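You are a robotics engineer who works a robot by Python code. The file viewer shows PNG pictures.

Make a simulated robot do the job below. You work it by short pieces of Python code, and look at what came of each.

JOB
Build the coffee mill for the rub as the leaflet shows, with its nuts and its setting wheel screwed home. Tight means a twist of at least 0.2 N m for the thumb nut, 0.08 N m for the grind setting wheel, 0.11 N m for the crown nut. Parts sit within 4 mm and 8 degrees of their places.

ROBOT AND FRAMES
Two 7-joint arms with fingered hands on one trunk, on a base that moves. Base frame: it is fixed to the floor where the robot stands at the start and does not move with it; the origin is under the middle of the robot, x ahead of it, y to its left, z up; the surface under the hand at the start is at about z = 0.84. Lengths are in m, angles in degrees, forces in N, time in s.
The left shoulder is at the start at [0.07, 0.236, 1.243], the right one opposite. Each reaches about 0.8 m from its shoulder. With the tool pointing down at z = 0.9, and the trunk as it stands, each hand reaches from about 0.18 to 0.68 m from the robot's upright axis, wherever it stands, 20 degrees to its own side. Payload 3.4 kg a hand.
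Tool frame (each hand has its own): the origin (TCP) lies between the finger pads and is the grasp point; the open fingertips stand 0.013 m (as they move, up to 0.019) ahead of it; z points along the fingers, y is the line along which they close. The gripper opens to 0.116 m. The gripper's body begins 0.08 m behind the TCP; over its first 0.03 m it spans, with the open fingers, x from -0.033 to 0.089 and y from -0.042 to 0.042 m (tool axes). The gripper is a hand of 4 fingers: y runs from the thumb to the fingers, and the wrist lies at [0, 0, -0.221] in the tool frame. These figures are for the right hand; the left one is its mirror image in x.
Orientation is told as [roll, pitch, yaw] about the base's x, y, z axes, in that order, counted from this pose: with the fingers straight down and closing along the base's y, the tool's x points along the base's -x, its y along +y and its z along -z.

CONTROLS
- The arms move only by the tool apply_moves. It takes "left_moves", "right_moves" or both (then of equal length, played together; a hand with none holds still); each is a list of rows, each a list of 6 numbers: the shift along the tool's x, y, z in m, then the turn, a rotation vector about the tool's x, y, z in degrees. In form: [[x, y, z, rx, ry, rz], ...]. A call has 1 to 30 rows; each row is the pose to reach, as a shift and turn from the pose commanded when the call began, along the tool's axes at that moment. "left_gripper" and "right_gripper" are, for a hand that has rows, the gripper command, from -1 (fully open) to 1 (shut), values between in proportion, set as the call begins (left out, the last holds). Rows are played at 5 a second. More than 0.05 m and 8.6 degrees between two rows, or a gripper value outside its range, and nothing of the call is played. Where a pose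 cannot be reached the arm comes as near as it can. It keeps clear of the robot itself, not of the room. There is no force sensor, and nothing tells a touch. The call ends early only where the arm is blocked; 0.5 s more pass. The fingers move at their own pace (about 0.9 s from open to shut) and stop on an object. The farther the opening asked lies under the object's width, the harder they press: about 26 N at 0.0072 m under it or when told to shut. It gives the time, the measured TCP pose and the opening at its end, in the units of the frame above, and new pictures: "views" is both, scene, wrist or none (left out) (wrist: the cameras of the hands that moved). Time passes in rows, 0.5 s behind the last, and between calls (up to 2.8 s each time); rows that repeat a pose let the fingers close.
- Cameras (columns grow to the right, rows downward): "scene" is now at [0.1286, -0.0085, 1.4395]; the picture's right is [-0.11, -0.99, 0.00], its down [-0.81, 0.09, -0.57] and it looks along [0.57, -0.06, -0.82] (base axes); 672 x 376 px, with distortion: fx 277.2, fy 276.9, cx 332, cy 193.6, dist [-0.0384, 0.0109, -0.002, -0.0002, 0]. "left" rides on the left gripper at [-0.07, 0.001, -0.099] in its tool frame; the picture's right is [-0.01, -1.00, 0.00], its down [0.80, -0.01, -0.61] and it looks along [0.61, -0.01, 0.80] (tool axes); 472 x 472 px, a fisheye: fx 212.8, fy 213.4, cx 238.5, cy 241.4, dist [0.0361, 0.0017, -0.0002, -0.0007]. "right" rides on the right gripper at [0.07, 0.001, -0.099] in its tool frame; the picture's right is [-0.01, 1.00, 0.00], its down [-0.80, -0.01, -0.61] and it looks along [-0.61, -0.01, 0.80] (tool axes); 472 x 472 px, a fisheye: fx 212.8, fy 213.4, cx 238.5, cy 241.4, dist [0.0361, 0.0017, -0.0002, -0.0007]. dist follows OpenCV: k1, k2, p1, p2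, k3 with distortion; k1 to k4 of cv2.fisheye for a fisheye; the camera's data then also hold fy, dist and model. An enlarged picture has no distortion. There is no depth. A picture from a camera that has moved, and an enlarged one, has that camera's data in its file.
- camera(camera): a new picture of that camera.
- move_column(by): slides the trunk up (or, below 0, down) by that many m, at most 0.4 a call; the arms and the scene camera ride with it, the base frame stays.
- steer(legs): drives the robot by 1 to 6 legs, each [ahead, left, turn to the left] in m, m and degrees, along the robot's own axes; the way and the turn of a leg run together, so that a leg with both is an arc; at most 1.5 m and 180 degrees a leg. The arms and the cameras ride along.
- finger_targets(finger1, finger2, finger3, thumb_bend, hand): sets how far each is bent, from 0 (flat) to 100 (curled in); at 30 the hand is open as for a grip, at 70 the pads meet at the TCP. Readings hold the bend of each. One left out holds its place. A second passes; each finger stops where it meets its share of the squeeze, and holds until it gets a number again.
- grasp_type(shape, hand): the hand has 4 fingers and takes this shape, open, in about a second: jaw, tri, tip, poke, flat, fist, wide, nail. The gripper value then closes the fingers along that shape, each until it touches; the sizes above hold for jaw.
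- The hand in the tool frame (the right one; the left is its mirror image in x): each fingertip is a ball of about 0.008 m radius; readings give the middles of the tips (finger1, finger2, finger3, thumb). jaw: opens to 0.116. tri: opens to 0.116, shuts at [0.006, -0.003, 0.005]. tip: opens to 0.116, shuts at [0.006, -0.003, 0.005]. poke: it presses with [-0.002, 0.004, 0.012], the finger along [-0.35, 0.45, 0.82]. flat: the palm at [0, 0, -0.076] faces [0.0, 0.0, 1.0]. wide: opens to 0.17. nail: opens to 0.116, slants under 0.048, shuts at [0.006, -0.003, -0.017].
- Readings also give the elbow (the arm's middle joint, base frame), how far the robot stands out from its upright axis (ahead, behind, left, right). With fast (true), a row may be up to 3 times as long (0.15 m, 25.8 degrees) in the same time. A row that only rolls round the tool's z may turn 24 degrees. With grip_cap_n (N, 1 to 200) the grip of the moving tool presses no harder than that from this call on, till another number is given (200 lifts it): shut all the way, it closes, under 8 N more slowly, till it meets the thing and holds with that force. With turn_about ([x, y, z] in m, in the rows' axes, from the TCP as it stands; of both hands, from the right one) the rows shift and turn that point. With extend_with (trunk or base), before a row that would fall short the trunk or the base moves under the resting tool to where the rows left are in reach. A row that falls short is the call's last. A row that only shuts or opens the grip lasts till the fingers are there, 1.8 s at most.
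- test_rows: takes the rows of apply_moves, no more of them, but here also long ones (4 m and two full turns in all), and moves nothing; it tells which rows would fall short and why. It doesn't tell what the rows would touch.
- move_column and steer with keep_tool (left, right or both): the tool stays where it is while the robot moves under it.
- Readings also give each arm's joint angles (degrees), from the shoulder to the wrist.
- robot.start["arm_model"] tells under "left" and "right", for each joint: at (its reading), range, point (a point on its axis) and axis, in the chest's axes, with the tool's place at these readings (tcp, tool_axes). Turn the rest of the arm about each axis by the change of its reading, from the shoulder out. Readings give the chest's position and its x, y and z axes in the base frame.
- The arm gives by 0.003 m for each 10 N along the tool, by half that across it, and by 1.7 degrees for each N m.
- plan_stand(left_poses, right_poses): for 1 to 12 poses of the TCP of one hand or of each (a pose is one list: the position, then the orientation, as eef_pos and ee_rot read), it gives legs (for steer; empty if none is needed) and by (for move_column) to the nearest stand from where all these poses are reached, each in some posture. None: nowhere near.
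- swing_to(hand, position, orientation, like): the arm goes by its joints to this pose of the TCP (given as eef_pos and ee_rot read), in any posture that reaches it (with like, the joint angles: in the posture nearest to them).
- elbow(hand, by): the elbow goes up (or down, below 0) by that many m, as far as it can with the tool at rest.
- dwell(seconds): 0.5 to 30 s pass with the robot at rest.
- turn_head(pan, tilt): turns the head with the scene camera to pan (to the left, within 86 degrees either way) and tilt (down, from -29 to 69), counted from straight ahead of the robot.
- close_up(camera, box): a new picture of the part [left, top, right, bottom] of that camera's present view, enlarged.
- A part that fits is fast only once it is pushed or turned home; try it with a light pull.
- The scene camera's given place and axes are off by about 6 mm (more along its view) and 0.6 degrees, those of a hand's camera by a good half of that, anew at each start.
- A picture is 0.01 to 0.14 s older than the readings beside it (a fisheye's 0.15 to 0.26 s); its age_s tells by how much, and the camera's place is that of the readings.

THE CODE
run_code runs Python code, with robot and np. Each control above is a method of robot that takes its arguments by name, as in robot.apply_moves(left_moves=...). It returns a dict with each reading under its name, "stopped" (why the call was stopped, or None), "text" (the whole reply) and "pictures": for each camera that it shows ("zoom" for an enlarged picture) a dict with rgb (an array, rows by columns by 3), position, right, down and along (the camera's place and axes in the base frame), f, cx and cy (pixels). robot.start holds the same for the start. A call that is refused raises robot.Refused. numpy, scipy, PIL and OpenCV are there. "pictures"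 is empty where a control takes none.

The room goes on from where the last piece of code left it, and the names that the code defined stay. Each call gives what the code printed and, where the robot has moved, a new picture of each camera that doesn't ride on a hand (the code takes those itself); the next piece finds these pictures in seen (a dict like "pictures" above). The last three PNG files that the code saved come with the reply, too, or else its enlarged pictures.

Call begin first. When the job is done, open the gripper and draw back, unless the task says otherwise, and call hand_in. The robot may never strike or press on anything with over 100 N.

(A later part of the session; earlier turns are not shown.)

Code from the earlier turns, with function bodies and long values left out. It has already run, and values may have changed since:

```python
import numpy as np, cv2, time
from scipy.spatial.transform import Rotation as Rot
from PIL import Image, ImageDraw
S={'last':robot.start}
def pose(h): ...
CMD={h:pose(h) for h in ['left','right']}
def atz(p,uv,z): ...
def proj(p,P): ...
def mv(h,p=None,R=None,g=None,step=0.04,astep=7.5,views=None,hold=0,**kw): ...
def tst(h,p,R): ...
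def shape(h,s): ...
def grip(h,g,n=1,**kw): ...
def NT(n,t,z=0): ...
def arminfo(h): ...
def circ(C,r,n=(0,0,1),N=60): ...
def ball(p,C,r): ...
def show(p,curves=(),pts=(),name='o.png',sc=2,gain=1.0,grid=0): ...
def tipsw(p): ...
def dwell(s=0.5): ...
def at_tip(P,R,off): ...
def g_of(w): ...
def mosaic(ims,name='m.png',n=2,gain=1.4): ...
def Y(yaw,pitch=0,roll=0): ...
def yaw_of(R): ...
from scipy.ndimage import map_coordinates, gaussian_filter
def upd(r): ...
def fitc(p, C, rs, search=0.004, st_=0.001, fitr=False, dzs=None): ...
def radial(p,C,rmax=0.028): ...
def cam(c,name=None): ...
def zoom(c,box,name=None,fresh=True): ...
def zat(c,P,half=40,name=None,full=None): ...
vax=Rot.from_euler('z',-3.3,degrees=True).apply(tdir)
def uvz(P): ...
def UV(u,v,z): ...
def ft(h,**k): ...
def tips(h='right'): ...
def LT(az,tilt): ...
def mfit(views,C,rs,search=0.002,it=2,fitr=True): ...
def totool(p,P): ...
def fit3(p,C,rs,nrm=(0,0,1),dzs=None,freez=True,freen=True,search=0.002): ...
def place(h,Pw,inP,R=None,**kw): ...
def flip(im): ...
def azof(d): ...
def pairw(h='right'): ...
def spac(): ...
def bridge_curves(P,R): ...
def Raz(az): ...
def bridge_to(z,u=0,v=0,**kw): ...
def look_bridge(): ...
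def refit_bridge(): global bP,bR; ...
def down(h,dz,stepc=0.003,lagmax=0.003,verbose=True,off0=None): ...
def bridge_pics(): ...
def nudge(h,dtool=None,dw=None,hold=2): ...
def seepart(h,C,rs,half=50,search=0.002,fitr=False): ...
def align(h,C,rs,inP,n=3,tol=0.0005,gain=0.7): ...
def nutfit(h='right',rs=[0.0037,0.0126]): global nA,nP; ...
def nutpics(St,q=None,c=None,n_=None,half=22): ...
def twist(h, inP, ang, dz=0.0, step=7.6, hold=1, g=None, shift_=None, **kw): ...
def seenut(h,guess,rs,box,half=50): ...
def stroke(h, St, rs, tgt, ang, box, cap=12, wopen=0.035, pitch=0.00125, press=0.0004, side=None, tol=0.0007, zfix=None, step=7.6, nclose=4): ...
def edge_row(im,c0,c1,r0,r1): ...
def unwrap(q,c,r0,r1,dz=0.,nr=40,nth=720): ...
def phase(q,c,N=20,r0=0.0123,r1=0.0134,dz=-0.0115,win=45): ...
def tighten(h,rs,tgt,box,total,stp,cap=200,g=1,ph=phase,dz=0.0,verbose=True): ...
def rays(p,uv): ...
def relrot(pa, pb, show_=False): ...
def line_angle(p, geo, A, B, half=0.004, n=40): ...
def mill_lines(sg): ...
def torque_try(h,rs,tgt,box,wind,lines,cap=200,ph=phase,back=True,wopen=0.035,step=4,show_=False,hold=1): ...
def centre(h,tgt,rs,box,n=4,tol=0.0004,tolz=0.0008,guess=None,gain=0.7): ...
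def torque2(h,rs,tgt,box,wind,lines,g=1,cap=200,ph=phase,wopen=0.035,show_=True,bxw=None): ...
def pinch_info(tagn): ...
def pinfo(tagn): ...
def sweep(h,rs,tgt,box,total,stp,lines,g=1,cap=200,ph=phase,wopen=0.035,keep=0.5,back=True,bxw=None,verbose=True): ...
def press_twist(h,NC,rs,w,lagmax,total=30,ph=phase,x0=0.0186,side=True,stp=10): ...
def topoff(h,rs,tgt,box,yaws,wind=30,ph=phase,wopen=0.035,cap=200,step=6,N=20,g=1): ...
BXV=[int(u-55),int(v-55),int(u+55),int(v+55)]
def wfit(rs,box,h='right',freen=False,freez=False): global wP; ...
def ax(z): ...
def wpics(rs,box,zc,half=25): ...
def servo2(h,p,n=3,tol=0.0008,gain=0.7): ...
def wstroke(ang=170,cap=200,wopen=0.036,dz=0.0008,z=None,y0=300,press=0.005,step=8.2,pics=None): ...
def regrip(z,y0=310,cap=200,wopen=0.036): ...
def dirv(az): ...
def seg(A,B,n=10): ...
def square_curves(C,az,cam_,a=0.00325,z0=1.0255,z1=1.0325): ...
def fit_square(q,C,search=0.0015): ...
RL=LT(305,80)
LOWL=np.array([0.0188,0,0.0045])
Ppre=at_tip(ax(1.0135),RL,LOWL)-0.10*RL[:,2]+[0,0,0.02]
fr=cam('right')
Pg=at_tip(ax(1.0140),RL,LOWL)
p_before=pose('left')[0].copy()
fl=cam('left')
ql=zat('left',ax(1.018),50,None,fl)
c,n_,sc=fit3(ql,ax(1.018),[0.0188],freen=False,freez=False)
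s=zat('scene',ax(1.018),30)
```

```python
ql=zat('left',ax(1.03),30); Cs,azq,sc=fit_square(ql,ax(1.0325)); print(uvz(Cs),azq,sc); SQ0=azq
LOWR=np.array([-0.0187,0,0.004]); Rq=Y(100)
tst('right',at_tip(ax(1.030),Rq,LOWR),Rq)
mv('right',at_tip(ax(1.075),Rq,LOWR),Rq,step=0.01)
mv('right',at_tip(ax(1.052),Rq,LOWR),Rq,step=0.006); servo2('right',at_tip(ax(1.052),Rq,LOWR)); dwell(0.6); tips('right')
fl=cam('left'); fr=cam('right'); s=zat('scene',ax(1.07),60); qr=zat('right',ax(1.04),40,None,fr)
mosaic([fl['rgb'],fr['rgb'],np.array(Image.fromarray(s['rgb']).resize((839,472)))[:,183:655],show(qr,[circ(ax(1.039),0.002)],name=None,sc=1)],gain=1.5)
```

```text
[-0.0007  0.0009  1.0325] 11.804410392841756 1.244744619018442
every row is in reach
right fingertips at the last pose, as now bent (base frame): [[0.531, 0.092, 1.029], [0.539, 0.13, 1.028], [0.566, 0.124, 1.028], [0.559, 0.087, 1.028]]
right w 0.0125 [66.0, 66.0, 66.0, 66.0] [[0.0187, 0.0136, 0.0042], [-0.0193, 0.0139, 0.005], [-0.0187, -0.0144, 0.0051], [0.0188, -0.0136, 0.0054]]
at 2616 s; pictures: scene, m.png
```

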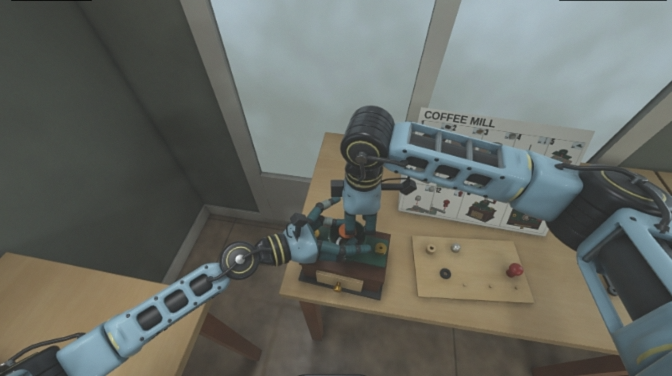

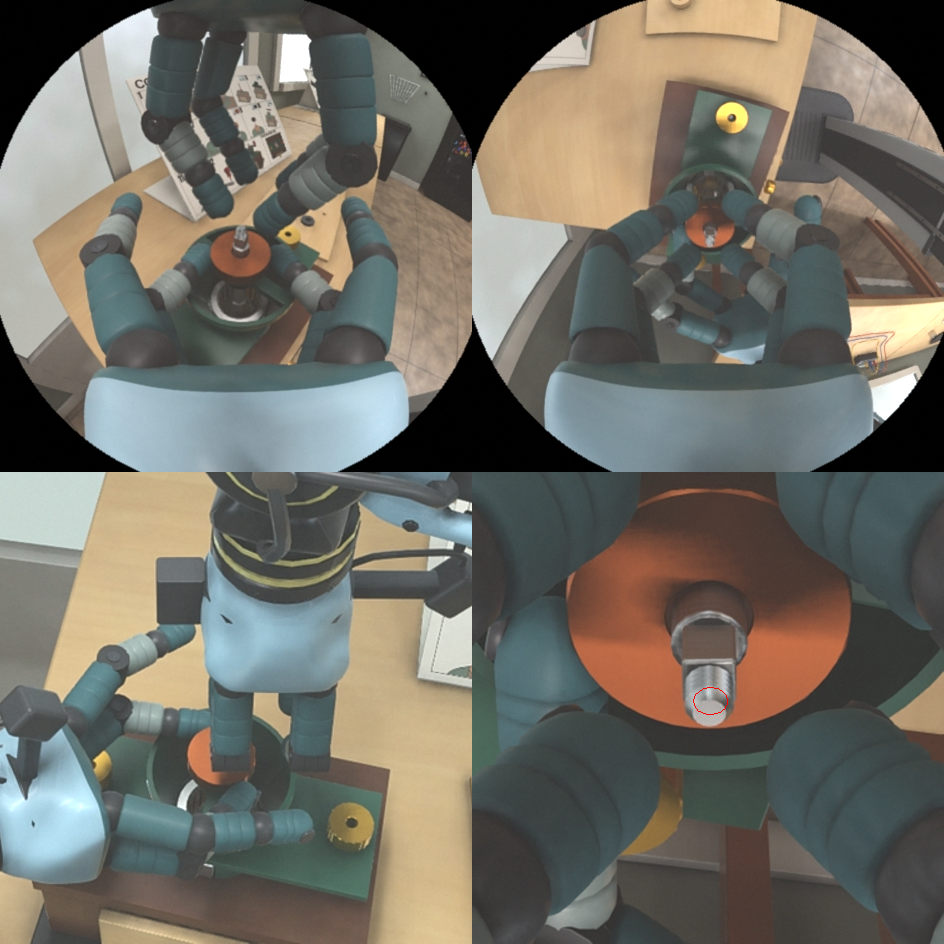

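```python
print('tip by right cam',uvz(atz(qr,(238,241),1.039)))
mv('right',at_tip(ax(1.034),Rq,LOWR)+np.clip(CMD['right'][0]-pose('right')[0],-0.004,0.004),Rq,step=0.004); servo2('right',at_tip(ax(1.0315),Rq,LOWR)); dwell(0.6)
fl=cam('left'); fr=cam('right'); s=zat('scene',ax(1.05),45); qr=zat('right',ax(1.03),30,None,fr); ql=zat('left',ax(1.03),45,None,fl)
Cr,az_,sc=fit_square(qr,ax(1.0325),0.0025); print(uvz(Cr),az_,sc,'in tool',totool(qr,Cr))
mosaic([fl['rgb'],show(ql,[ball(ql,t_,0.008) for t_ in tipsw(qr)],name=None,sc=1),np.array(Image.fromarray(s['rgb']).resize((839,472)))[:,183:655],show(qr,square_curves(Cr,az_,qr['position'])+[ball(qr,t_,0.008) for t_ in tipsw(qr)],name=None,sc=1)],gain=1.5)
```

```text
tip by right cam [-0.0003  0.0025  1.039 ]
[-0.0006  0.0025  1.0325] 9.74830750686666 1.36100351592335 in tool [-0.0207  0.0004  0.0036]
at 2622 s; pictures: scene, m.png
```

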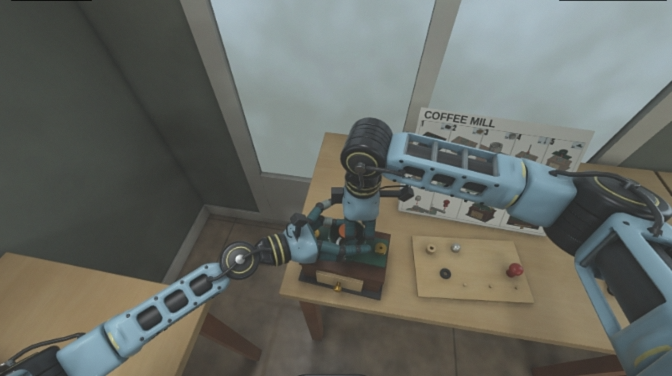

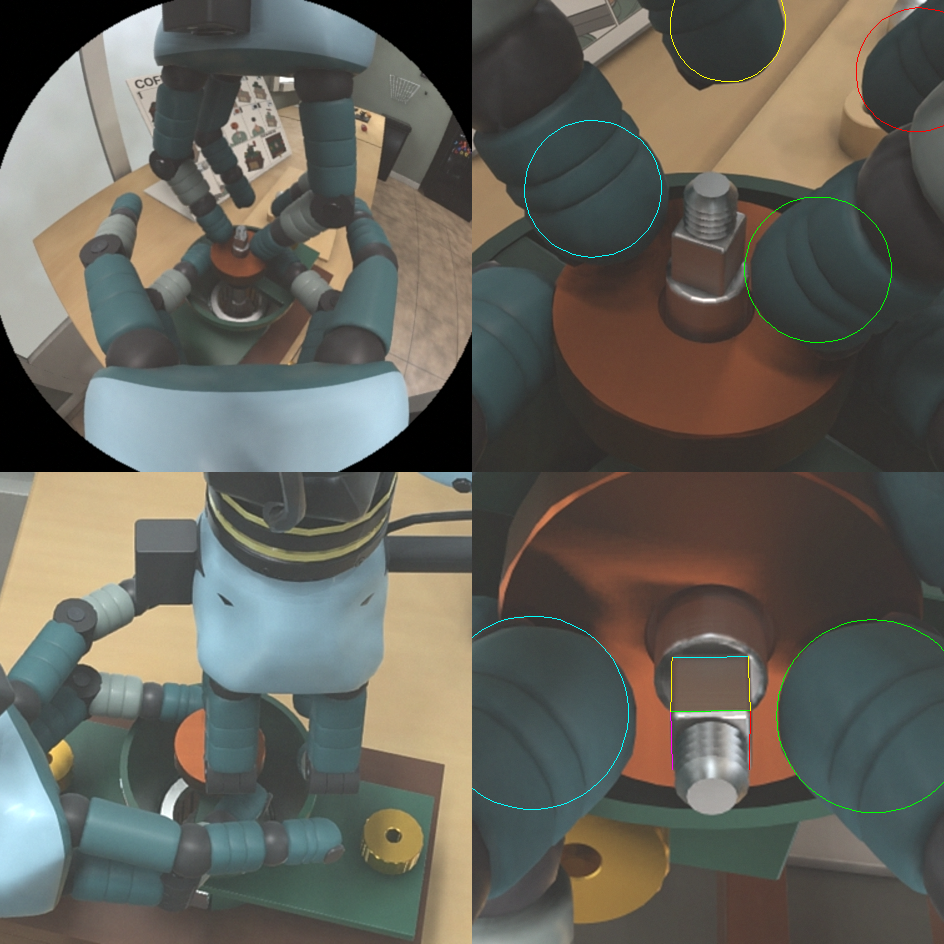

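```python
nudge('right',[-0.001,0.0003,0.0005])
BXQ=[int(x) for x in np.r_[proj(cam('left'),ax(1.025))-42,proj(cam('left'),ax(1.025))+42]]
BXR=[int(x) for x in np.r_[proj(cam('right'),ax(1.03))-30,proj(cam('right'),ax(1.03))+30]]
def sq_state(tagn):
    dwell(0.5); ql=zoom('left',BXQ); qr=zoom('right',BXR); Cr,az_,sc=fit_square(qr,ax(1.0325)+0.0015*vax,0.002)
    print(tagn,'yaw',round(yaw_of(pose('right')[1]),1),'lag',round(yaw_of(CMD['right'][1])-yaw_of(pose('right')[1]),2),'square',round(az_,1),round(sc,2),np.round(totool(qr,Cr),4),spac())
    return [ql['rgb'],np.array(show(qr,square_curves(Cr,az_,qr['position']),name=None,sc=1))]
ims=sq_state('open')
grip('right',1,6,grip_cap_n=200); ims+=sq_state('shut')
for k in range(2):
    twist('right',LOWR,10,0,step=5,hold=1); ims+=sq_state(k)
mosaic([np.array(Image.fromarray(np.array(i)).resize((354,354))) for i in ims[0::2]+ims[1::2]],n=4,gain=1.7)
```

```text
open yaw 99.9 lag 0.14 square 9.5 1.49 [-0.0185  0.0005  0.0021] [0.0272 0.0283]
shut yaw 99.9 lag 0.14 square 43.4 0.77 [-0.0235 -0.0019  0.0019] [0.011  0.0152]
0 yaw 110.0 lag 0.04 square 13.4 0.65 [-0.0173 -0.0011  0.0012] [0.011  0.0164]
1 yaw 120.0 lag 0.04 square 31.3 0.54 [-0.0189  0.0022  0.002 ] [0.011  0.0176]
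at 2629 s; pictures: scene, m.png
```

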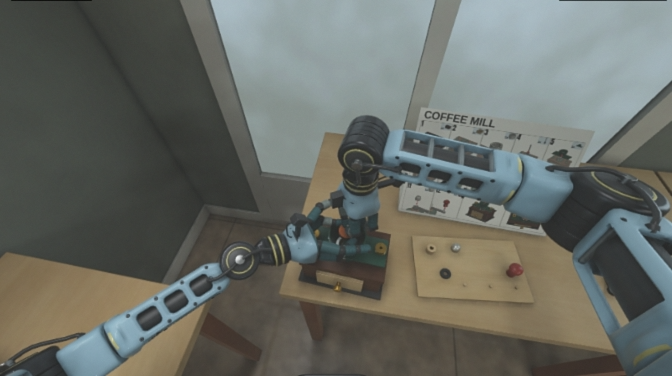

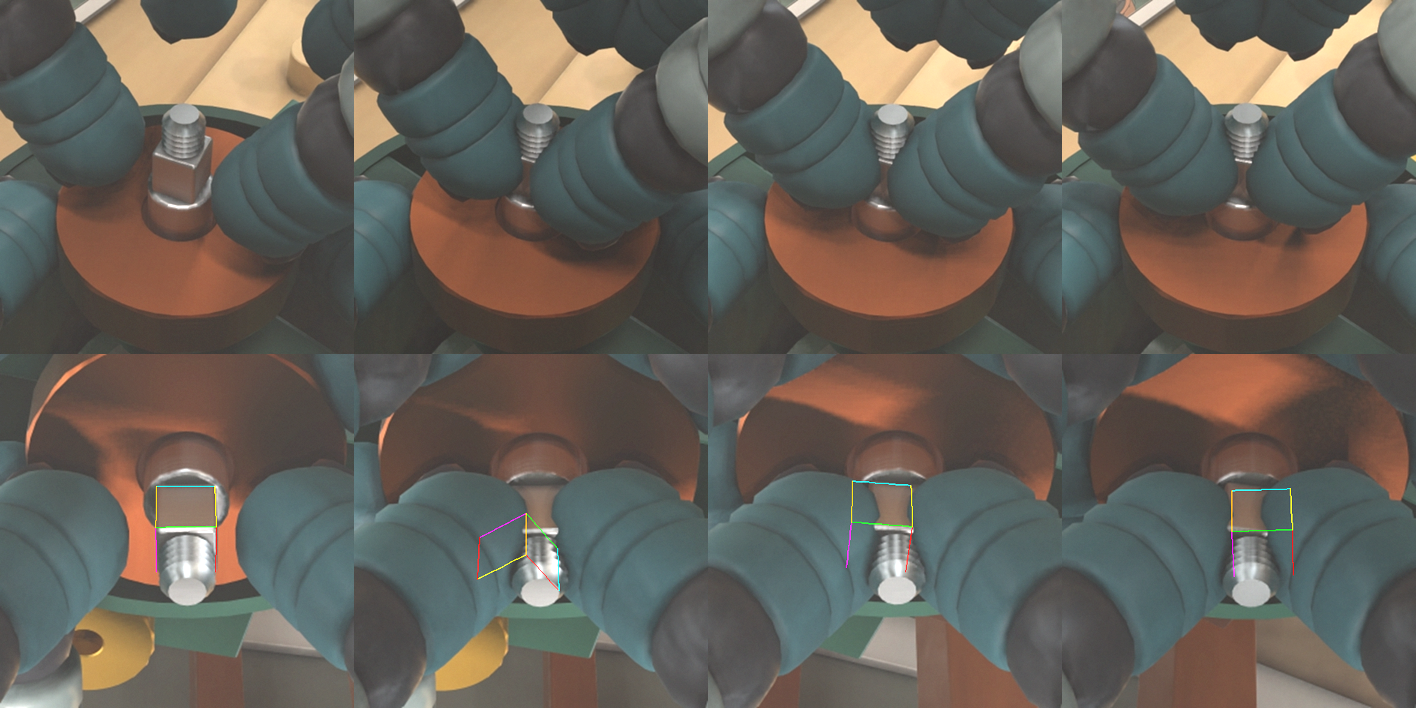

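```python
ims=[]
for k in range(3):
    twist('right',LOWR,10,0,step=5,hold=1); ims+=sq_state(k)
grip('right',g_of(0.012),4); ims+=sq_state('open'); tips('left')
mosaic([np.array(Image.fromarray(np.array(i)).resize((354,354))) for i in ims[0::2]+ims[1::2]],n=4,gain=1.7)
```

```text
0 yaw 129.9 lag 0.14 square 45.4 0.54 [-0.0181  0.0023  0.0018] [0.011  0.0176]
1 yaw 139.9 lag 0.14 square 53.8 0.62 [-0.0182  0.0023  0.0017] [0.011  0.0176]
2 yaw 150.2 lag -0.16 square 33.5 1.03 [-0.0098  0.0019  0.0017] [0.011  0.0065]
open yaw 150.0 lag 0.04 square 34.8 0.94 [-0.0174  0.0023  0.0021] [0.0275 0.0278]
left w 0.1163 [30.0, 59.0, 59.0, 30.0] [[-0.0189, 0.065, 0.0051], [0.0189, 0.024, 0.0048], [0.0193, -0.0232, 0.0044], [-0.0179, -0.066, 0.0054]]
at 2636 s; pictures: scene, m.png
```

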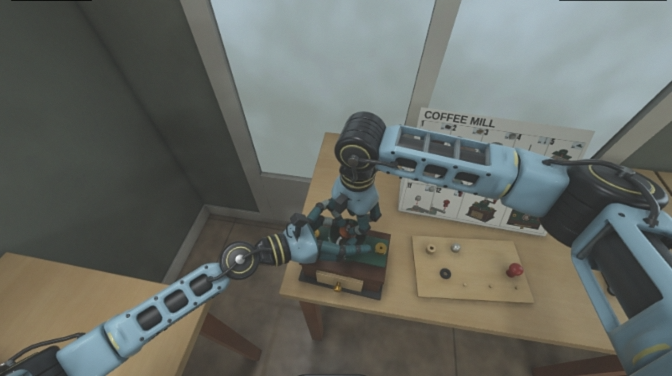

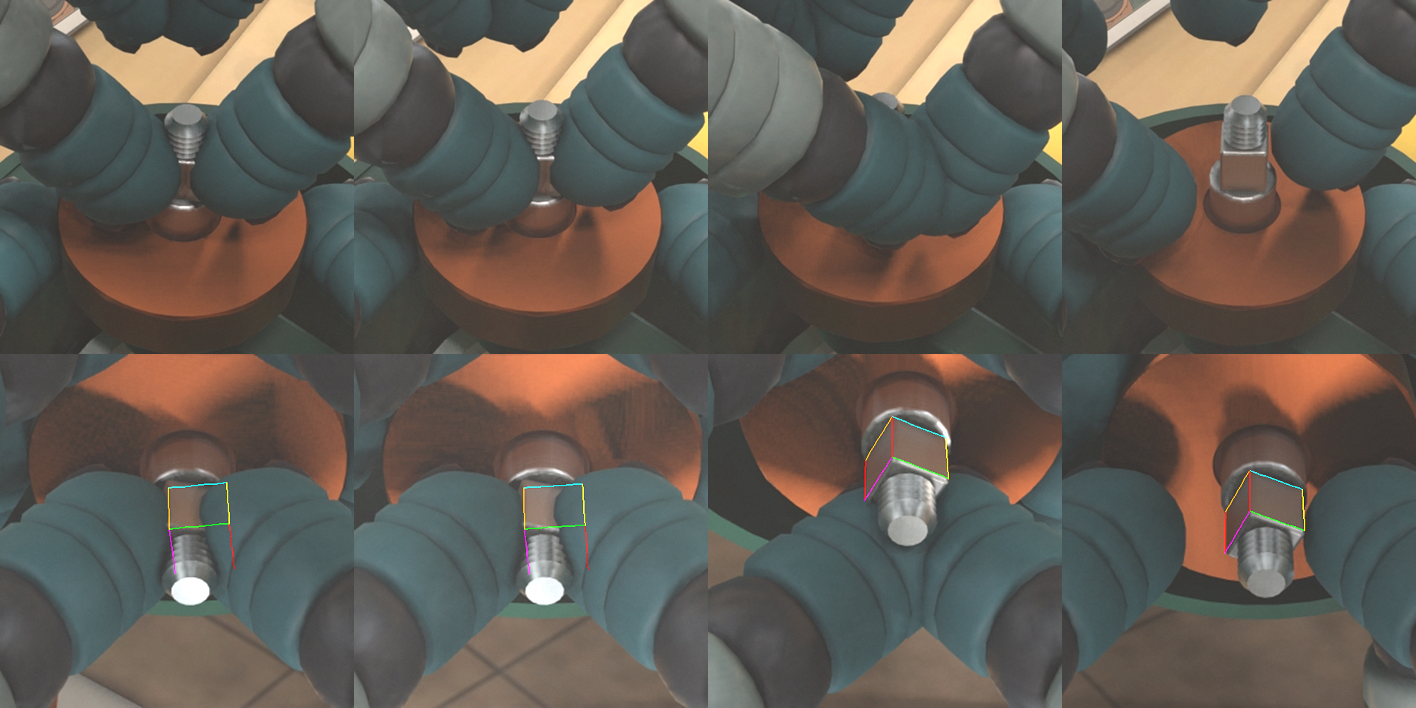

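```python
def edge_profile(q,c,r=0.0188,dz=0.,w=0.001):
    u=unwrap(q,c,r-w,r+w,dz,nr=41); g_=np.linalg.norm(np.gradient(gaussian_filter(u,(2,3,0),mode=('nearest','wrap','nearest')),axis=0),axis=-1)
    ww=np.clip(g_-0.6*g_.max(0),0,None); rr=np.linspace(-w,w,41)[:,None]; return (ww*rr).sum(0)/(ww.sum(0)+1e-9),g_.max(0),u
qn=zat('left',ax(1.03),45); U_=[]
for q_ in (ql,qn):
    c,n_,sc=fit3(q_,ax(1.018),[0.0188],freen=False,freez=False)
    e,s_,u=edge_profile(q_,c,0.019,-0.0103); e2,s2,u2=edge_profile(q_,c); U_+=[u2,u]
    d=q_['position']-c; az=np.degrees(np.arctan2(d[1],d[0])); th=np.arange(720)*0.5; x=(th-az+180)%360-180; w=np.where(np.abs(x)<60,np.cos(np.pi*x/120)**2,0)
    for ee in (e2,e):
        y=ee-gaussian_filter(ee,24,mode='wrap'); Z={N:(w*y*np.exp(1j*np.radians(N*th))).sum()/w.sum() for N in (12,14,16,18,20,24,28)}
        print(round(sc,2),{N:(round(abs(z)*1e6),round(np.degrees(np.angle(z))/N%(360/N),1)) for N,z in Z.items()})
Image.fromarray(np.clip(np.vstack(U_)*3,0,255).astype(np.uint8)).resize((1440,656),Image.BICUBIC).save('z1.png')
```

```text
0.77 {12: (2, np.float64(14.3)), 14: (2, np.float64(3.2)), 16: (1, np.float64(13.5)), 18: (2, np.float64(3.0)), 20: (1, np.float64(14.8)), 24: (2, np.float64(1.6)), 28: (1, np.float64(2.7))}
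0.77 {12: (39, np.float64(26.3)), 14: (93, np.float64(11.1)), 16: (110, np.float64(22.5)), 18: (92, np.float64(11.7)), 20: (55, np.float64(3.4)), 24: (42, np.float64(13.4)), 28: (106, np.float64(0.4))}
0.61 {12: (9, np.float64(24.7)), 14: (8, np.float64(14.8)), 16: (12, np.float64(4.1)), 18: (9, np.float64(15.5)), 20: (8, np.float64(8.5)), 24: (6, np.float64(11.4)), 28: (7, np.float64(0.4))}
0.61 {12: (30, np.float64(1.1)), 14: (5, np.float64(13.3)), 16: (18, np.float64(19.1)), 18: (25, np.float64(7.0)), 20: (28, np.float64(15.1)), 24: (16, np.float64(13.4)), 28: (15, np.float64(9.3))}
at 2636 s; pictures: z1.png
```

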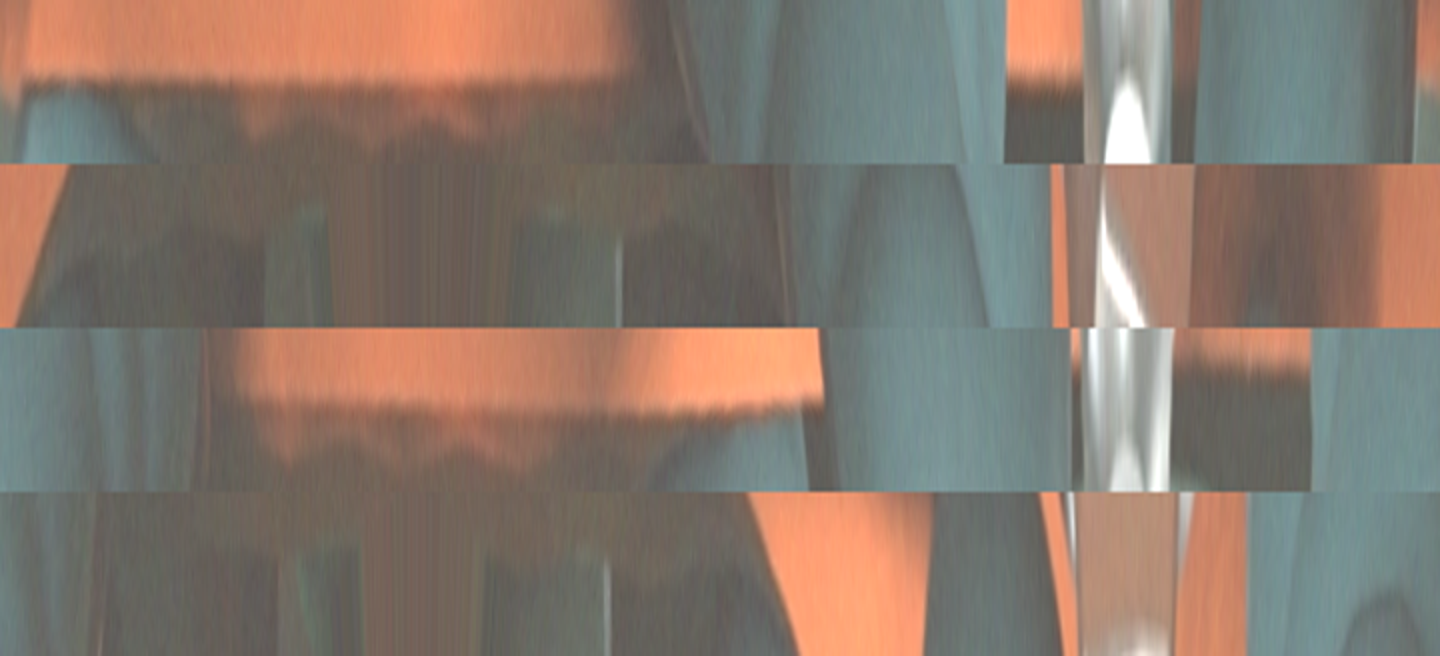

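```python
def wheel_phase(q,c=None):
    if c is None: c=fit3(q,ax(1.018),[0.0188],freen=False,freez=False)[0]
    return phase(q,c,N=12,r0=0.0192,r1=0.0197,dz=0,win=42)
print(wheel_phase(ql),wheel_phase(qn))
def sq_meas():
    dwell(0.5); qr=zoom('right',BXR); Cr,az_,sc=fit_square(qr,ax(1.0325)+0.0015*vax,0.0025); qn=zat('left',ax(1.025),48)
    wp=wheel_phase(qn); it=totool(qr,Cr); print('square',round(az_,1),round(sc,2),np.round(it,4),'wheel',np.round(wp,3),'left',S['last']['left_bend']); return az_,wp[0],it,qr,qn
BXU=[120,40,360,200]
def sq_stroke(az_,wind=18,lead=3,lines=None):
    y0=az_+90-lead
    twist('right',LOWR,y0-yaw_of(CMD['right'][1]),0,hold=1)
    for k in range(3):
        a_,wp,it,qr,qn=sq_meas(); e=(it-np.array([-0.0183,0.0003,0.002])); e[2]=0
        if np.abs(e).max()<0.0006 or k==2: break
        nudge('right',e*0.7)
    grip('right',1,6,grip_cap_n=200); twist('right',LOWR,wind+lead,0,step=4,hold=1); dwell(0.8)
    pa=zoom('right',BXU); A=zoom('right',BXR)['rgb']; B=zoom('left',BXQ)['rgb']; l1=yaw_of(CMD['right'][1])-yaw_of(pose('right')[1]); sp=spac()
    grip('right',g_of(0.012),4); dwell(0.8); pb=zoom('right',BXU); l2=yaw_of(CMD['right'][1])-yaw_of(pose('right')[1])
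    lines=mill_lines(-1); da=np.array([line_angle(pa,pa,*l)[0]-line_angle(pb,pa,*l)[0] for l in lines]); print('lag',round(l1,2),round(l2,2),'camera twist',np.round(da,2),sp)
    a2,w2,it,qr,qn=sq_meas(); print('shaft turned',round(a2-a_,1),'wheel',round((w2-wp+15)%30-15,1))
    mosaic([A,B,show(pa,[np.array(l) for l in lines],name=None,sc=1),qn['rgb']],gain=1.7); return a2
azq=sq_stroke(34.8)
```

```text
(np.float64(29.929183928161944), np.float64(0.0030466772732936406)) (np.float64(8.609836492480985), np.float64(0.0026820118501730238))
square 32.7 1.28 [-0.0174  0.0008  0.0037] wheel [7.691 0.002] left [30.0, 59.0, 59.0, 30.0]
square 32.6 1.27 [-0.0177 -0.0003  0.0024] wheel [8.661 0.002] left [30.0, 59.0, 59.0, 30.0]
square 32.6 1.22 [-0.018   0.0009  0.003 ] wheel [8.83  0.002] left [30.0, 59.0, 59.0, 30.0]
lag 0.24 0.24 camera twist [ 0.04 -0.18  0.07  0.03] [0.0092 0.0164]
square 36.0 0.83 [-0.0186  0.0019  0.0013] wheel [11.324  0.002] left [30.0, 59.0, 59.0, 30.0]
shaft turned 3.4 wheel 2.5
at 2648 s; pictures: scene, m.png
```

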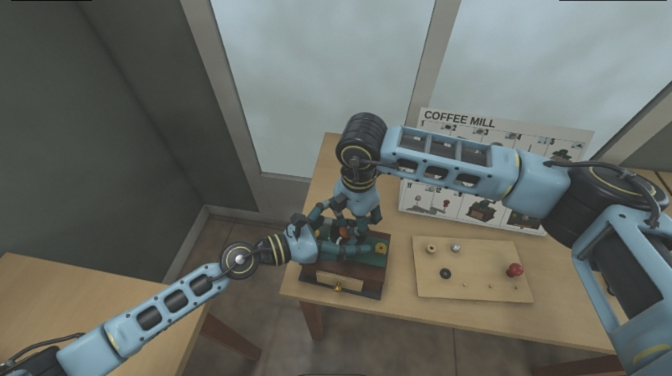

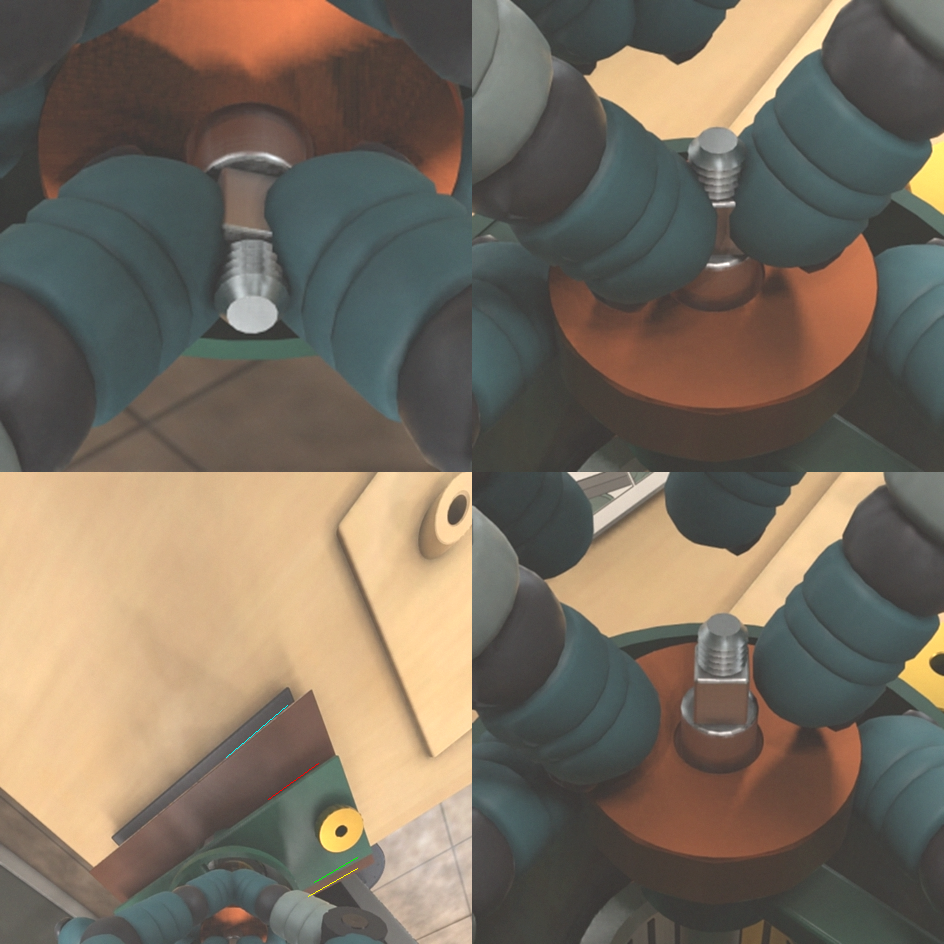

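```python
azq=sq_stroke(azq,wind=25)
azq=sq_stroke(azq,wind=25)
```

```text
square 34.6 1.19 [-0.0178  0.0012  0.001 ] wheel [10.881  0.002] left [30.0, 59.0, 59.0, 30.0]
square 34.3 1.19 [-0.0182  0.0012  0.001 ] wheel [9.1   0.002] left [30.0, 59.0, 59.0, 30.0]
square 34.8 1.27 [-0.0182  0.0002  0.0012] wheel [10.321  0.003] left [30.0, 59.0, 59.0, 30.0]
lag 0.46 0.26 camera twist [ 0.15  0.27  0.25 -0.36] [0.0101 0.0162]
square 41.5 0.9 [-0.0188  0.0008  0.0024] wheel [5.618 0.001] left [30.0, 59.0, 59.0, 30.0]
shaft turned 6.7 wheel -4.7
square 41.4 1.16 [-0.0183  0.0006  0.0015] wheel [18.088  0.001] left [30.0, 59.0, 59.0, 30.0]
lag -0.24 -0.04 camera twist [-1.03 -0.48 -0.47  0.36] [0.0102 0.0075]
square 41.9 0.97 [-0.0173  0.0007  0.0008] wheel [12.942  0.004] left [30.0, 59.0, 59.0, 30.0]
shaft turned 0.4 wheel -5.1
at 2670 s; pictures: scene, m.png
```

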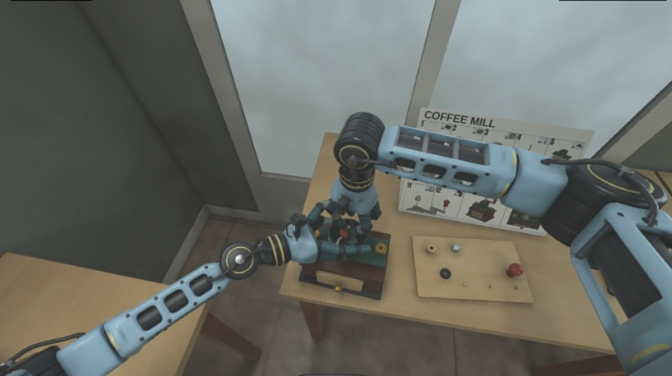

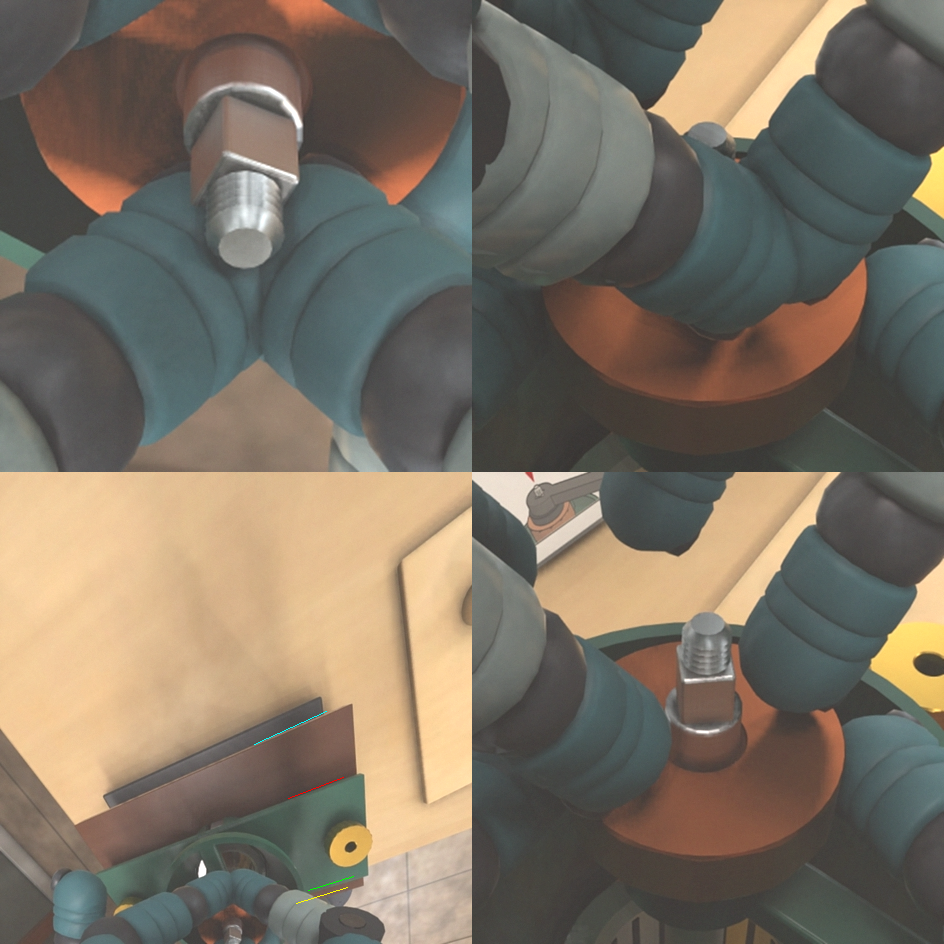

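```python
twist('right',LOWR,125-yaw_of(CMD['right'][1]),0,hold=1)
mv('right',CMD['right'][0]+[0,0,0.08],step=0.01)
ft('left',finger2=48,finger3=48); dwell(0.5)
mv('left',CMD['left'][0]+[0,0,0.006]); mv('left',CMD['left'][0]-0.09*RL[:,2]+[0,0,0.012],step=0.015); dwell(0.6); arminfo('left')
ql=zat('left',ax(1.02),30); qr=zat('right',ax(1.02),25)
mosaic([ql['rgb'],qr['rgb']],gain=1.5)
```

```text
tcp [0.4169 0.3918 1.0672] wrist [0.2912 0.5705 1.1049] elbow [0.0333 0.7271 1.1484] clr 0.58 [-7.1, 51.3, -30.7, 124.0, -69.9, 21.2, -165.6]
at 2679 s; pictures: scene, m.png
```

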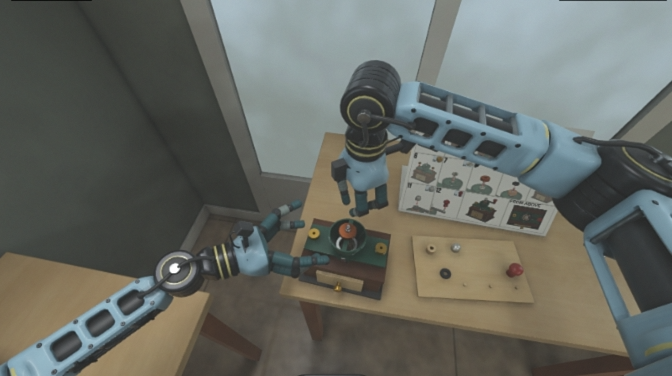

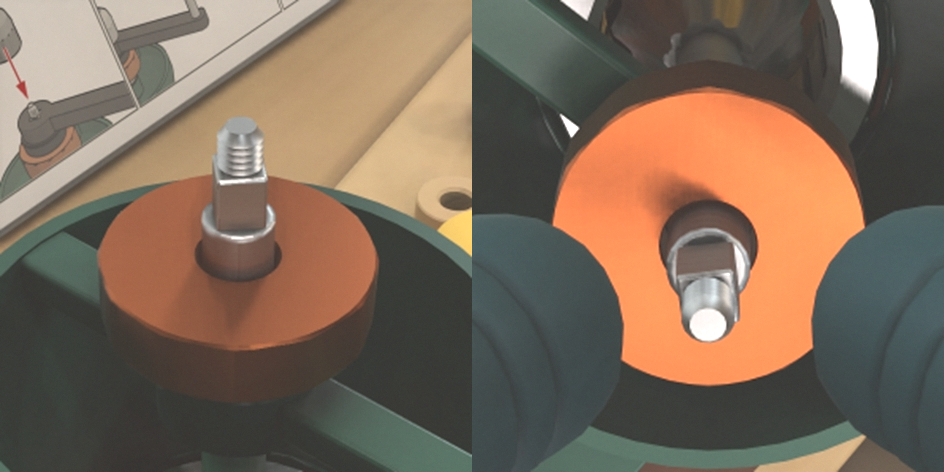

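```python
mv('left',NT(0.385,0.44,1.07),LT(305,62),g=-1)
for a in (120,60,0):
    mv('left',NT(0.385,0.44,1.06),Y(125,55)@Rot.from_euler('z',a,degrees=True).as_matrix())
mv('left',NT(0.385,0.445,1.015),Y(122,40)); arminfo('left')
grip('right',g_of(0.036),4)
wP=np.array([-0.0003,0.0002,0.0039])
def see_square(yaw=None,z=1.062):
    qs=zat('right',ax(1.03),24); Cs,azq,sc=fit_square(qs,ax(1.0325),0.002); print('square',uvz(Cs),round(azq,1),round(sc,2)); return qs,Cs,azq
mv('right',at_tip(ax(1.05),Y(165),wP),Y(165),step=0.015); servo2('right',at_tip(ax(1.05),Y(165),wP)); dwell(0.5)
qs,Cs,azq=see_square(); TP=np.r_[Cs[:2],1.039]
mv('right',CMD['right'][0]-[0,0,0.03],step=0.008); servo2('right',at_tip(ax(1.0172),Y(165),wP))
grip('right',1,6,grip_cap_n=12); twist('right',wP,-(azq+3.3),0,hold=2); grip('right',g_of(0.036),4); dwell(0.6)
qs,Cs,azq=see_square()
L=zat('left',ax(1.02),25)
mosaic([show(qs,square_curves(Cs,azq,qs['position']),name=None,sc=1),flip(L['rgb'])],gain=1.6)
```

```text
tcp [0.3853 0.4448 1.0146] wrist [0.3065 0.5648 1.1852] elbow [0.0573 0.7386 1.1598] clr 0.597 [0.8, 53.3, -27.2, 132.9, -119.5, 60.6, 68.0]
square [-0.0012  0.0003  1.0325] 42.7 1.13
square [0.     0.0015 1.0325] 85.1 0.93
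at 2708 s; pictures: scene, m.png
```

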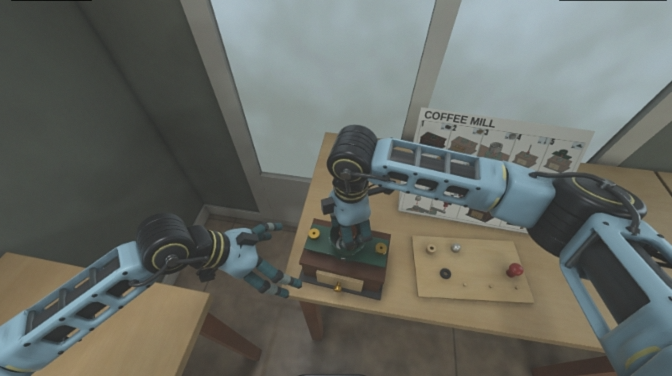

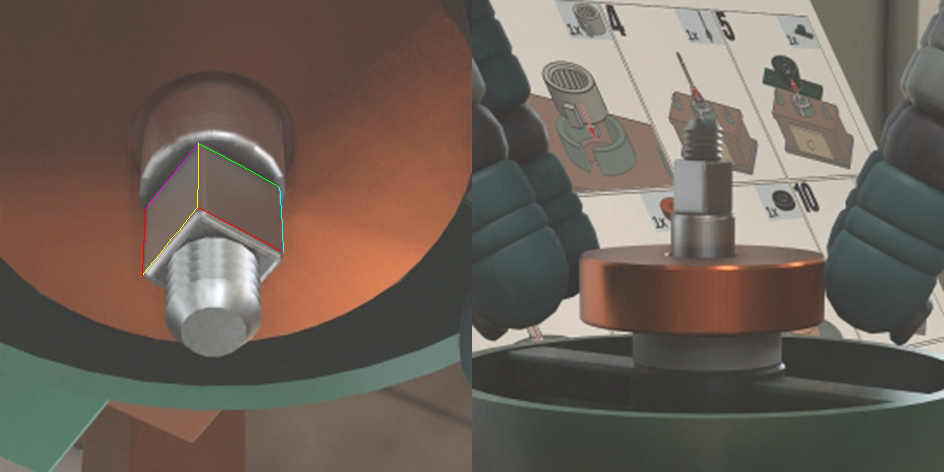

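```python
mv('right',CMD['right'][0]+[0,0,0.05],step=0.015)
mv('right',NT(0.47,0.12,1.06),Y(130))
shape('right','nail'); grip('right',g_of(0.039),5,grip_cap_n=5)
BW=NT(0.4826,0.0595,0.8525); vs=[]
for yw in (240,150):
    mv('right',at_tip(BW+[0,0,0.06],Y(yw),[0.0,0,0]),Y(yw)); dwell(0.7); vs.append(zat('right',BW,30))
Cb=mfit(vs,BW,[0.0143]); print([radial(q,Cb,0.018) for q in vs])
mosaic([show(q,[circ(Cb,0.0143)],name=None,sc=1) for q in vs],gain=2.0)
```

```text
uvz [ 0.0267 -0.2572  0.8533] nt [0.4822 0.0595 0.8533] res [0.05, 0.05] r [0.0142] sc [np.float64(1.4), np.float64(1.5)]
[[(np.float64(0.0035), np.float64(0.32)), (np.float64(0.0057), np.float64(0.55)), (np.float64(0.014), np.float64(1.38)), (np.float64(0.0157), np.float64(0.59))], [(np.float64(0.0057), np.float64(0.76)), (np.float64(0.0067), np.float64(0.52)), (np.float64(0.0141), np.float64(1.43)), (np.float64(0.0157), np.float64(0.53))]]
at 2723 s; pictures: scene, m.png
```

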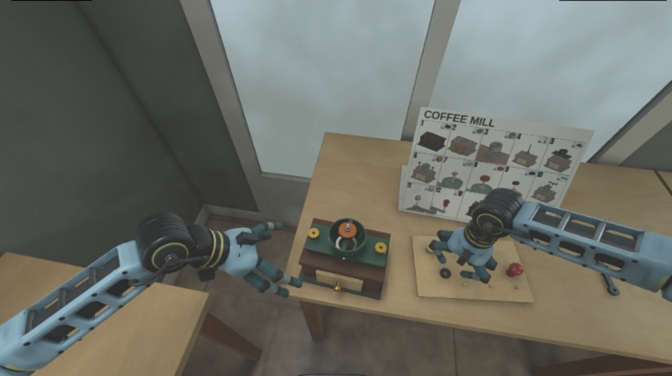

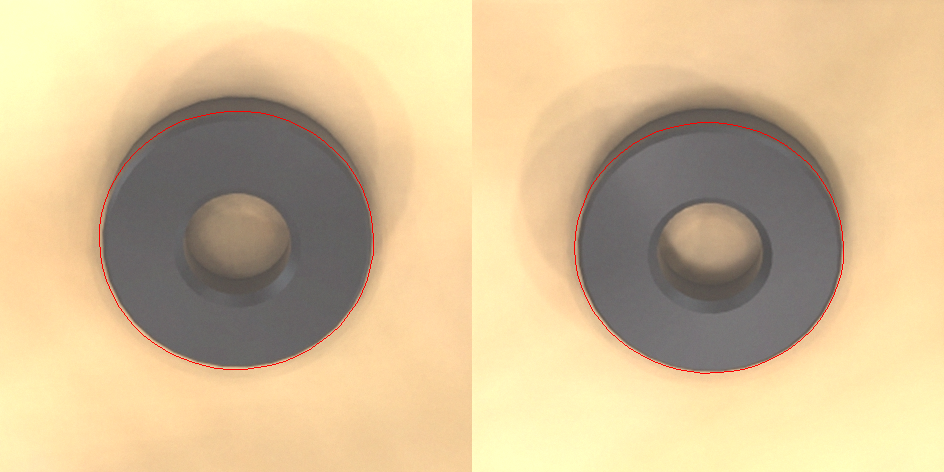

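```python
RSB=[0.0057,0.0140]; Rw_=Y(150)
place('right',Cb,np.array([0.0183,0,0.004]),Rw_,step=0.02)
mv('right',CMD['right'][0]-[0,0,0.010],step=0.004); servo2('right',at_tip(Cb,Rw_,[0.0183,0,-0.006])); dwell(0.5)
def see2(h,C,rs,box):
    q=zoom(h,box); c=fitc(q,C,rs,0.002,0.001)[0]; return q,c,totool(q,c)
for k in range(5):
    q,c,it=see2('right',Cb,RSB,BXV); e=it-np.array([0.0181,0,-0.0103]); print(np.round(it,4),pose('right')[0][2])
    if np.abs(e[:2]).max()<0.0005 and abs(e[2])<0.0006: break
    nudge('right',e*0.7)
grip('right',1,12,grip_cap_n=5); dwell(0.6); tips('right')
q1,c,it=see2('right',Cb,RSB,BXV); print(it,pose('right')[0][2])
mv('right',CMD['right'][0]+[0,0,0.008],step=0.004); dwell(0.7); tips('right')
wP=it; q,c=wfit(RSB,BXV)
mosaic([q1['rgb'],show(q,[circ(c,0.014),circ(c,0.0057)],name=None,sc=1)],gain=1.8)
```

```text
[ 0.0176  0.0002 -0.007 ] 0.8466
[ 0.0179  0.0008 -0.0082] 0.8452
[ 0.0186 -0.0001 -0.0096] 0.843
[ 0.0191 -0.0003 -0.0112] 0.8419
[ 0.0181 -0.0003 -0.0098] 0.8436
right w 0.0103 [69.0, 76.0, 76.0, 48.0] [[0.0189, 0.0181, -0.0174], [-0.0191, 0.0065, -0.0182], [-0.0186, -0.0059, -0.0173], [0.0189, -0.0156, -0.0181]]
[ 0.0175  0.0013 -0.0097] 0.8434
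right w 0.0102 [69.0, 76.0, 76.0, 48.0] [[0.0185, 0.0183, -0.0176], [-0.0191, 0.0065, -0.0182], [-0.0186, -0.0059, -0.0173], [0.0189, -0.0156, -0.0181]]
in tool [ 0.0185  0.0017 -0.0097] sc 0.66 uvz [ 0.0258 -0.2579  0.8615] pair 0.0179
at 2742 s; pictures: scene, m.png
```

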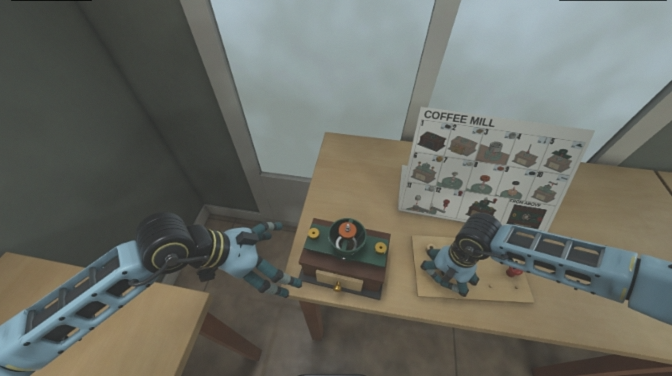

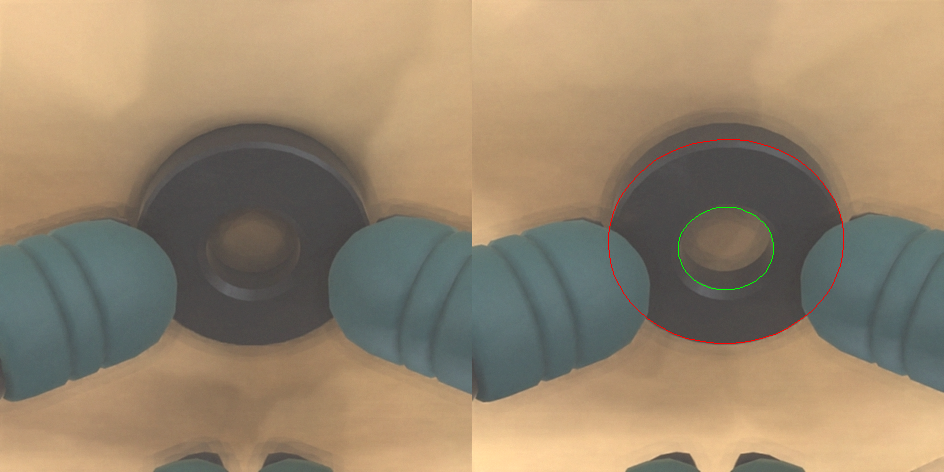

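```python
wP0=wP.copy()
mv('right',at_tip(NT(0.47,0.06,0.91),Y(150),wP),step=0.008)
mv('right',at_tip(NT(0.47,0.06,0.91),Y(225),wP),Y(225))
mv('right',at_tip(NT(0.47,0.07,0.93),Y(300),wP),Y(300)); dwell(1.0)
q,c=wfit(RSB,BXV); assert np.linalg.norm(wP-wP0)<0.0012
Rs_=Y(300)
mv('right',at_tip(NT(0.465,0.12,1.058),Rs_,wP),step=0.02)
mv('right',at_tip(UV(0,-0.06,1.058),Rs_,wP),step=0.02); print(pairw())
mv('right',at_tip(ax(1.058)-0.014*dirv(120),Rs_,wP),step=0.015); dwell(0.7)
qs,Cs,azq=see_square(); TP=np.r_[Cs[:2],1.039]
im0=show(qs,square_curves(Cs,azq,qs['position'])+[circ(TP,0.002)],name=None,sc=1)
mv('right',at_tip(ax(1.054),Rs_,wP)+np.clip(CMD['right'][0]-pose('right')[0],-0.003,0.003),step=0.006); servo2('right',at_tip(ax(1.048),Rs_,wP)); dwell(0.5)
q,c=wfit(RSB,BXV); L=zat('left',ax(1.035),25); print((c-ax(c[2]))*1000)
mosaic([im0,show(q,[circ(c,0.014),circ(c,0.0057),circ(TP,0.002)],name=None,sc=1),flip(show(L,[np.array([ax(1.0),ax(1.06)])],name=None,sc=1))],gain=1.6)
```

```text
in tool [ 0.0186  0.0024 -0.0097] sc 1.12 uvz [ 0.0129 -0.2487  0.9292] pair 0.0168
0.015199999999999998
square [-0.0013  0.0016  1.0325] 82.0 1.43
in tool [ 0.0186  0.0018 -0.0097] sc 0.56 uvz [-0.001   0.0005  1.0498] pair 0.0163
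[-0.2257 -1.0634  0.    ]
at 2762 s; pictures: scene, m.png
```

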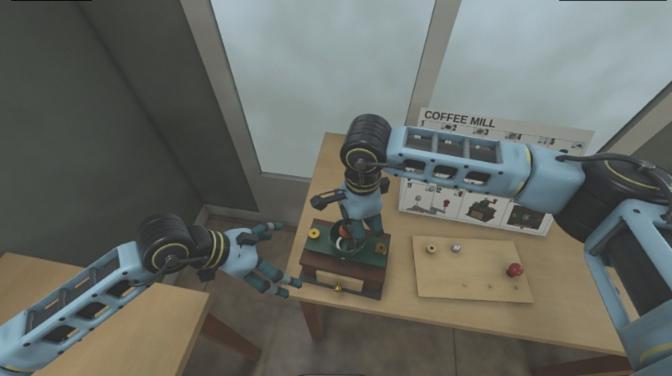

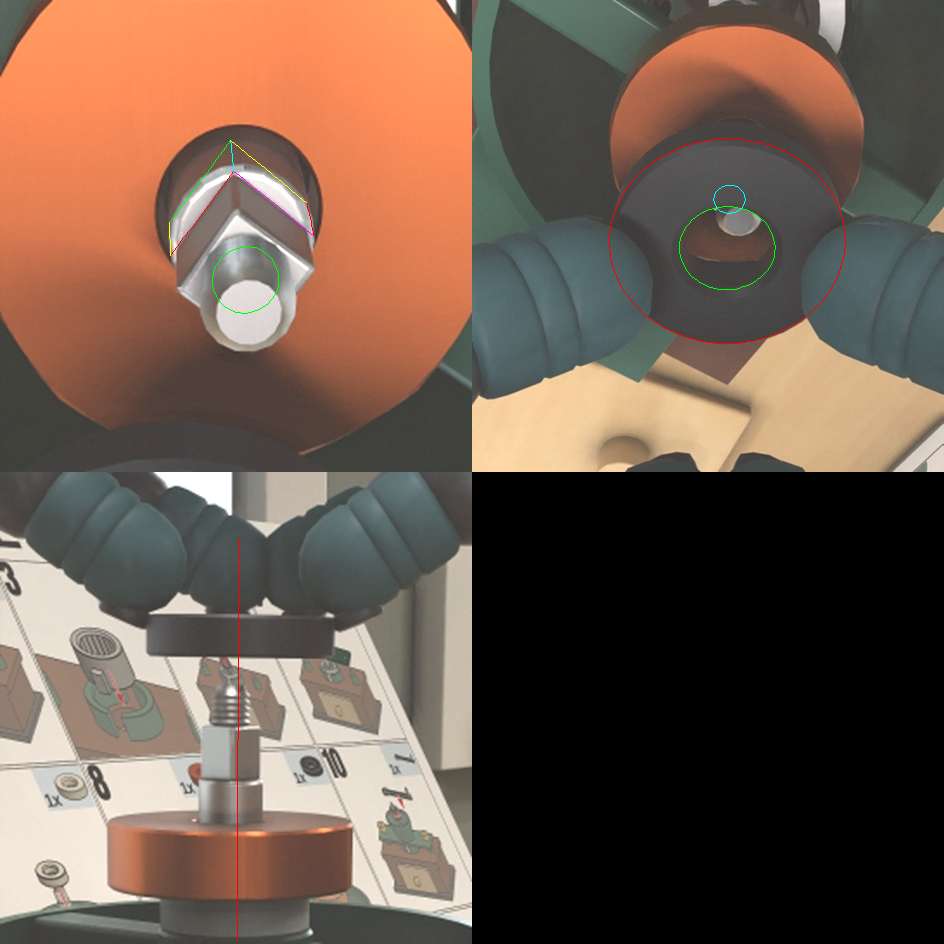

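```python
print(uvz(atz(qs,(249,313),1.039)),uvz(atz(q,(268,221),1.039))); TP=atz(q,(268,221),1.039)
e=ax(c[2])-c; print(e); nudge('right',dw=e*0.9-[0,0,0.002])
q,c=wfit(RSB,BXV); L=zat('left',ax(1.035),25); ims=[show(q,[circ(c,0.0057),circ(TP,0.002)],name=None,sc=1),flip(L['rgb'])]
e=ax(c[2])-c; print(e)
if np.linalg.norm(e)<0.0015:
    mv('right',CMD['right'][0]+e*0.5-[0,0,0.007],step=0.002); dwell(0.7)
    q,c=wfit(RSB,BXV); L=zat('left',ax(1.03),25); ims+=[show(q,[circ(c,0.0057),circ(TP,0.002)],name=None,sc=1),flip(L['rgb'])]; print((c-ax(c[2]))*1000)
mosaic(ims,gain=1.7)
```

```text
[0.    0.    1.039] [ 0.0016 -0.0003  1.039 ]
[ 0.002  -0.0018  0.    ]
in tool [ 0.0187  0.002  -0.0097] sc 0.56 uvz [ 0.0009 -0.0006  1.0473] pair 0.0162
[ 0.0008 -0.0001  0.    ]
in tool [ 0.0187  0.0021 -0.0097] sc 0.45 uvz [ 0.001  -0.0003  1.0385] pair 0.0155
[-0.501   0.2813  0.    ]
at 2766 s; pictures: scene, m.png
```

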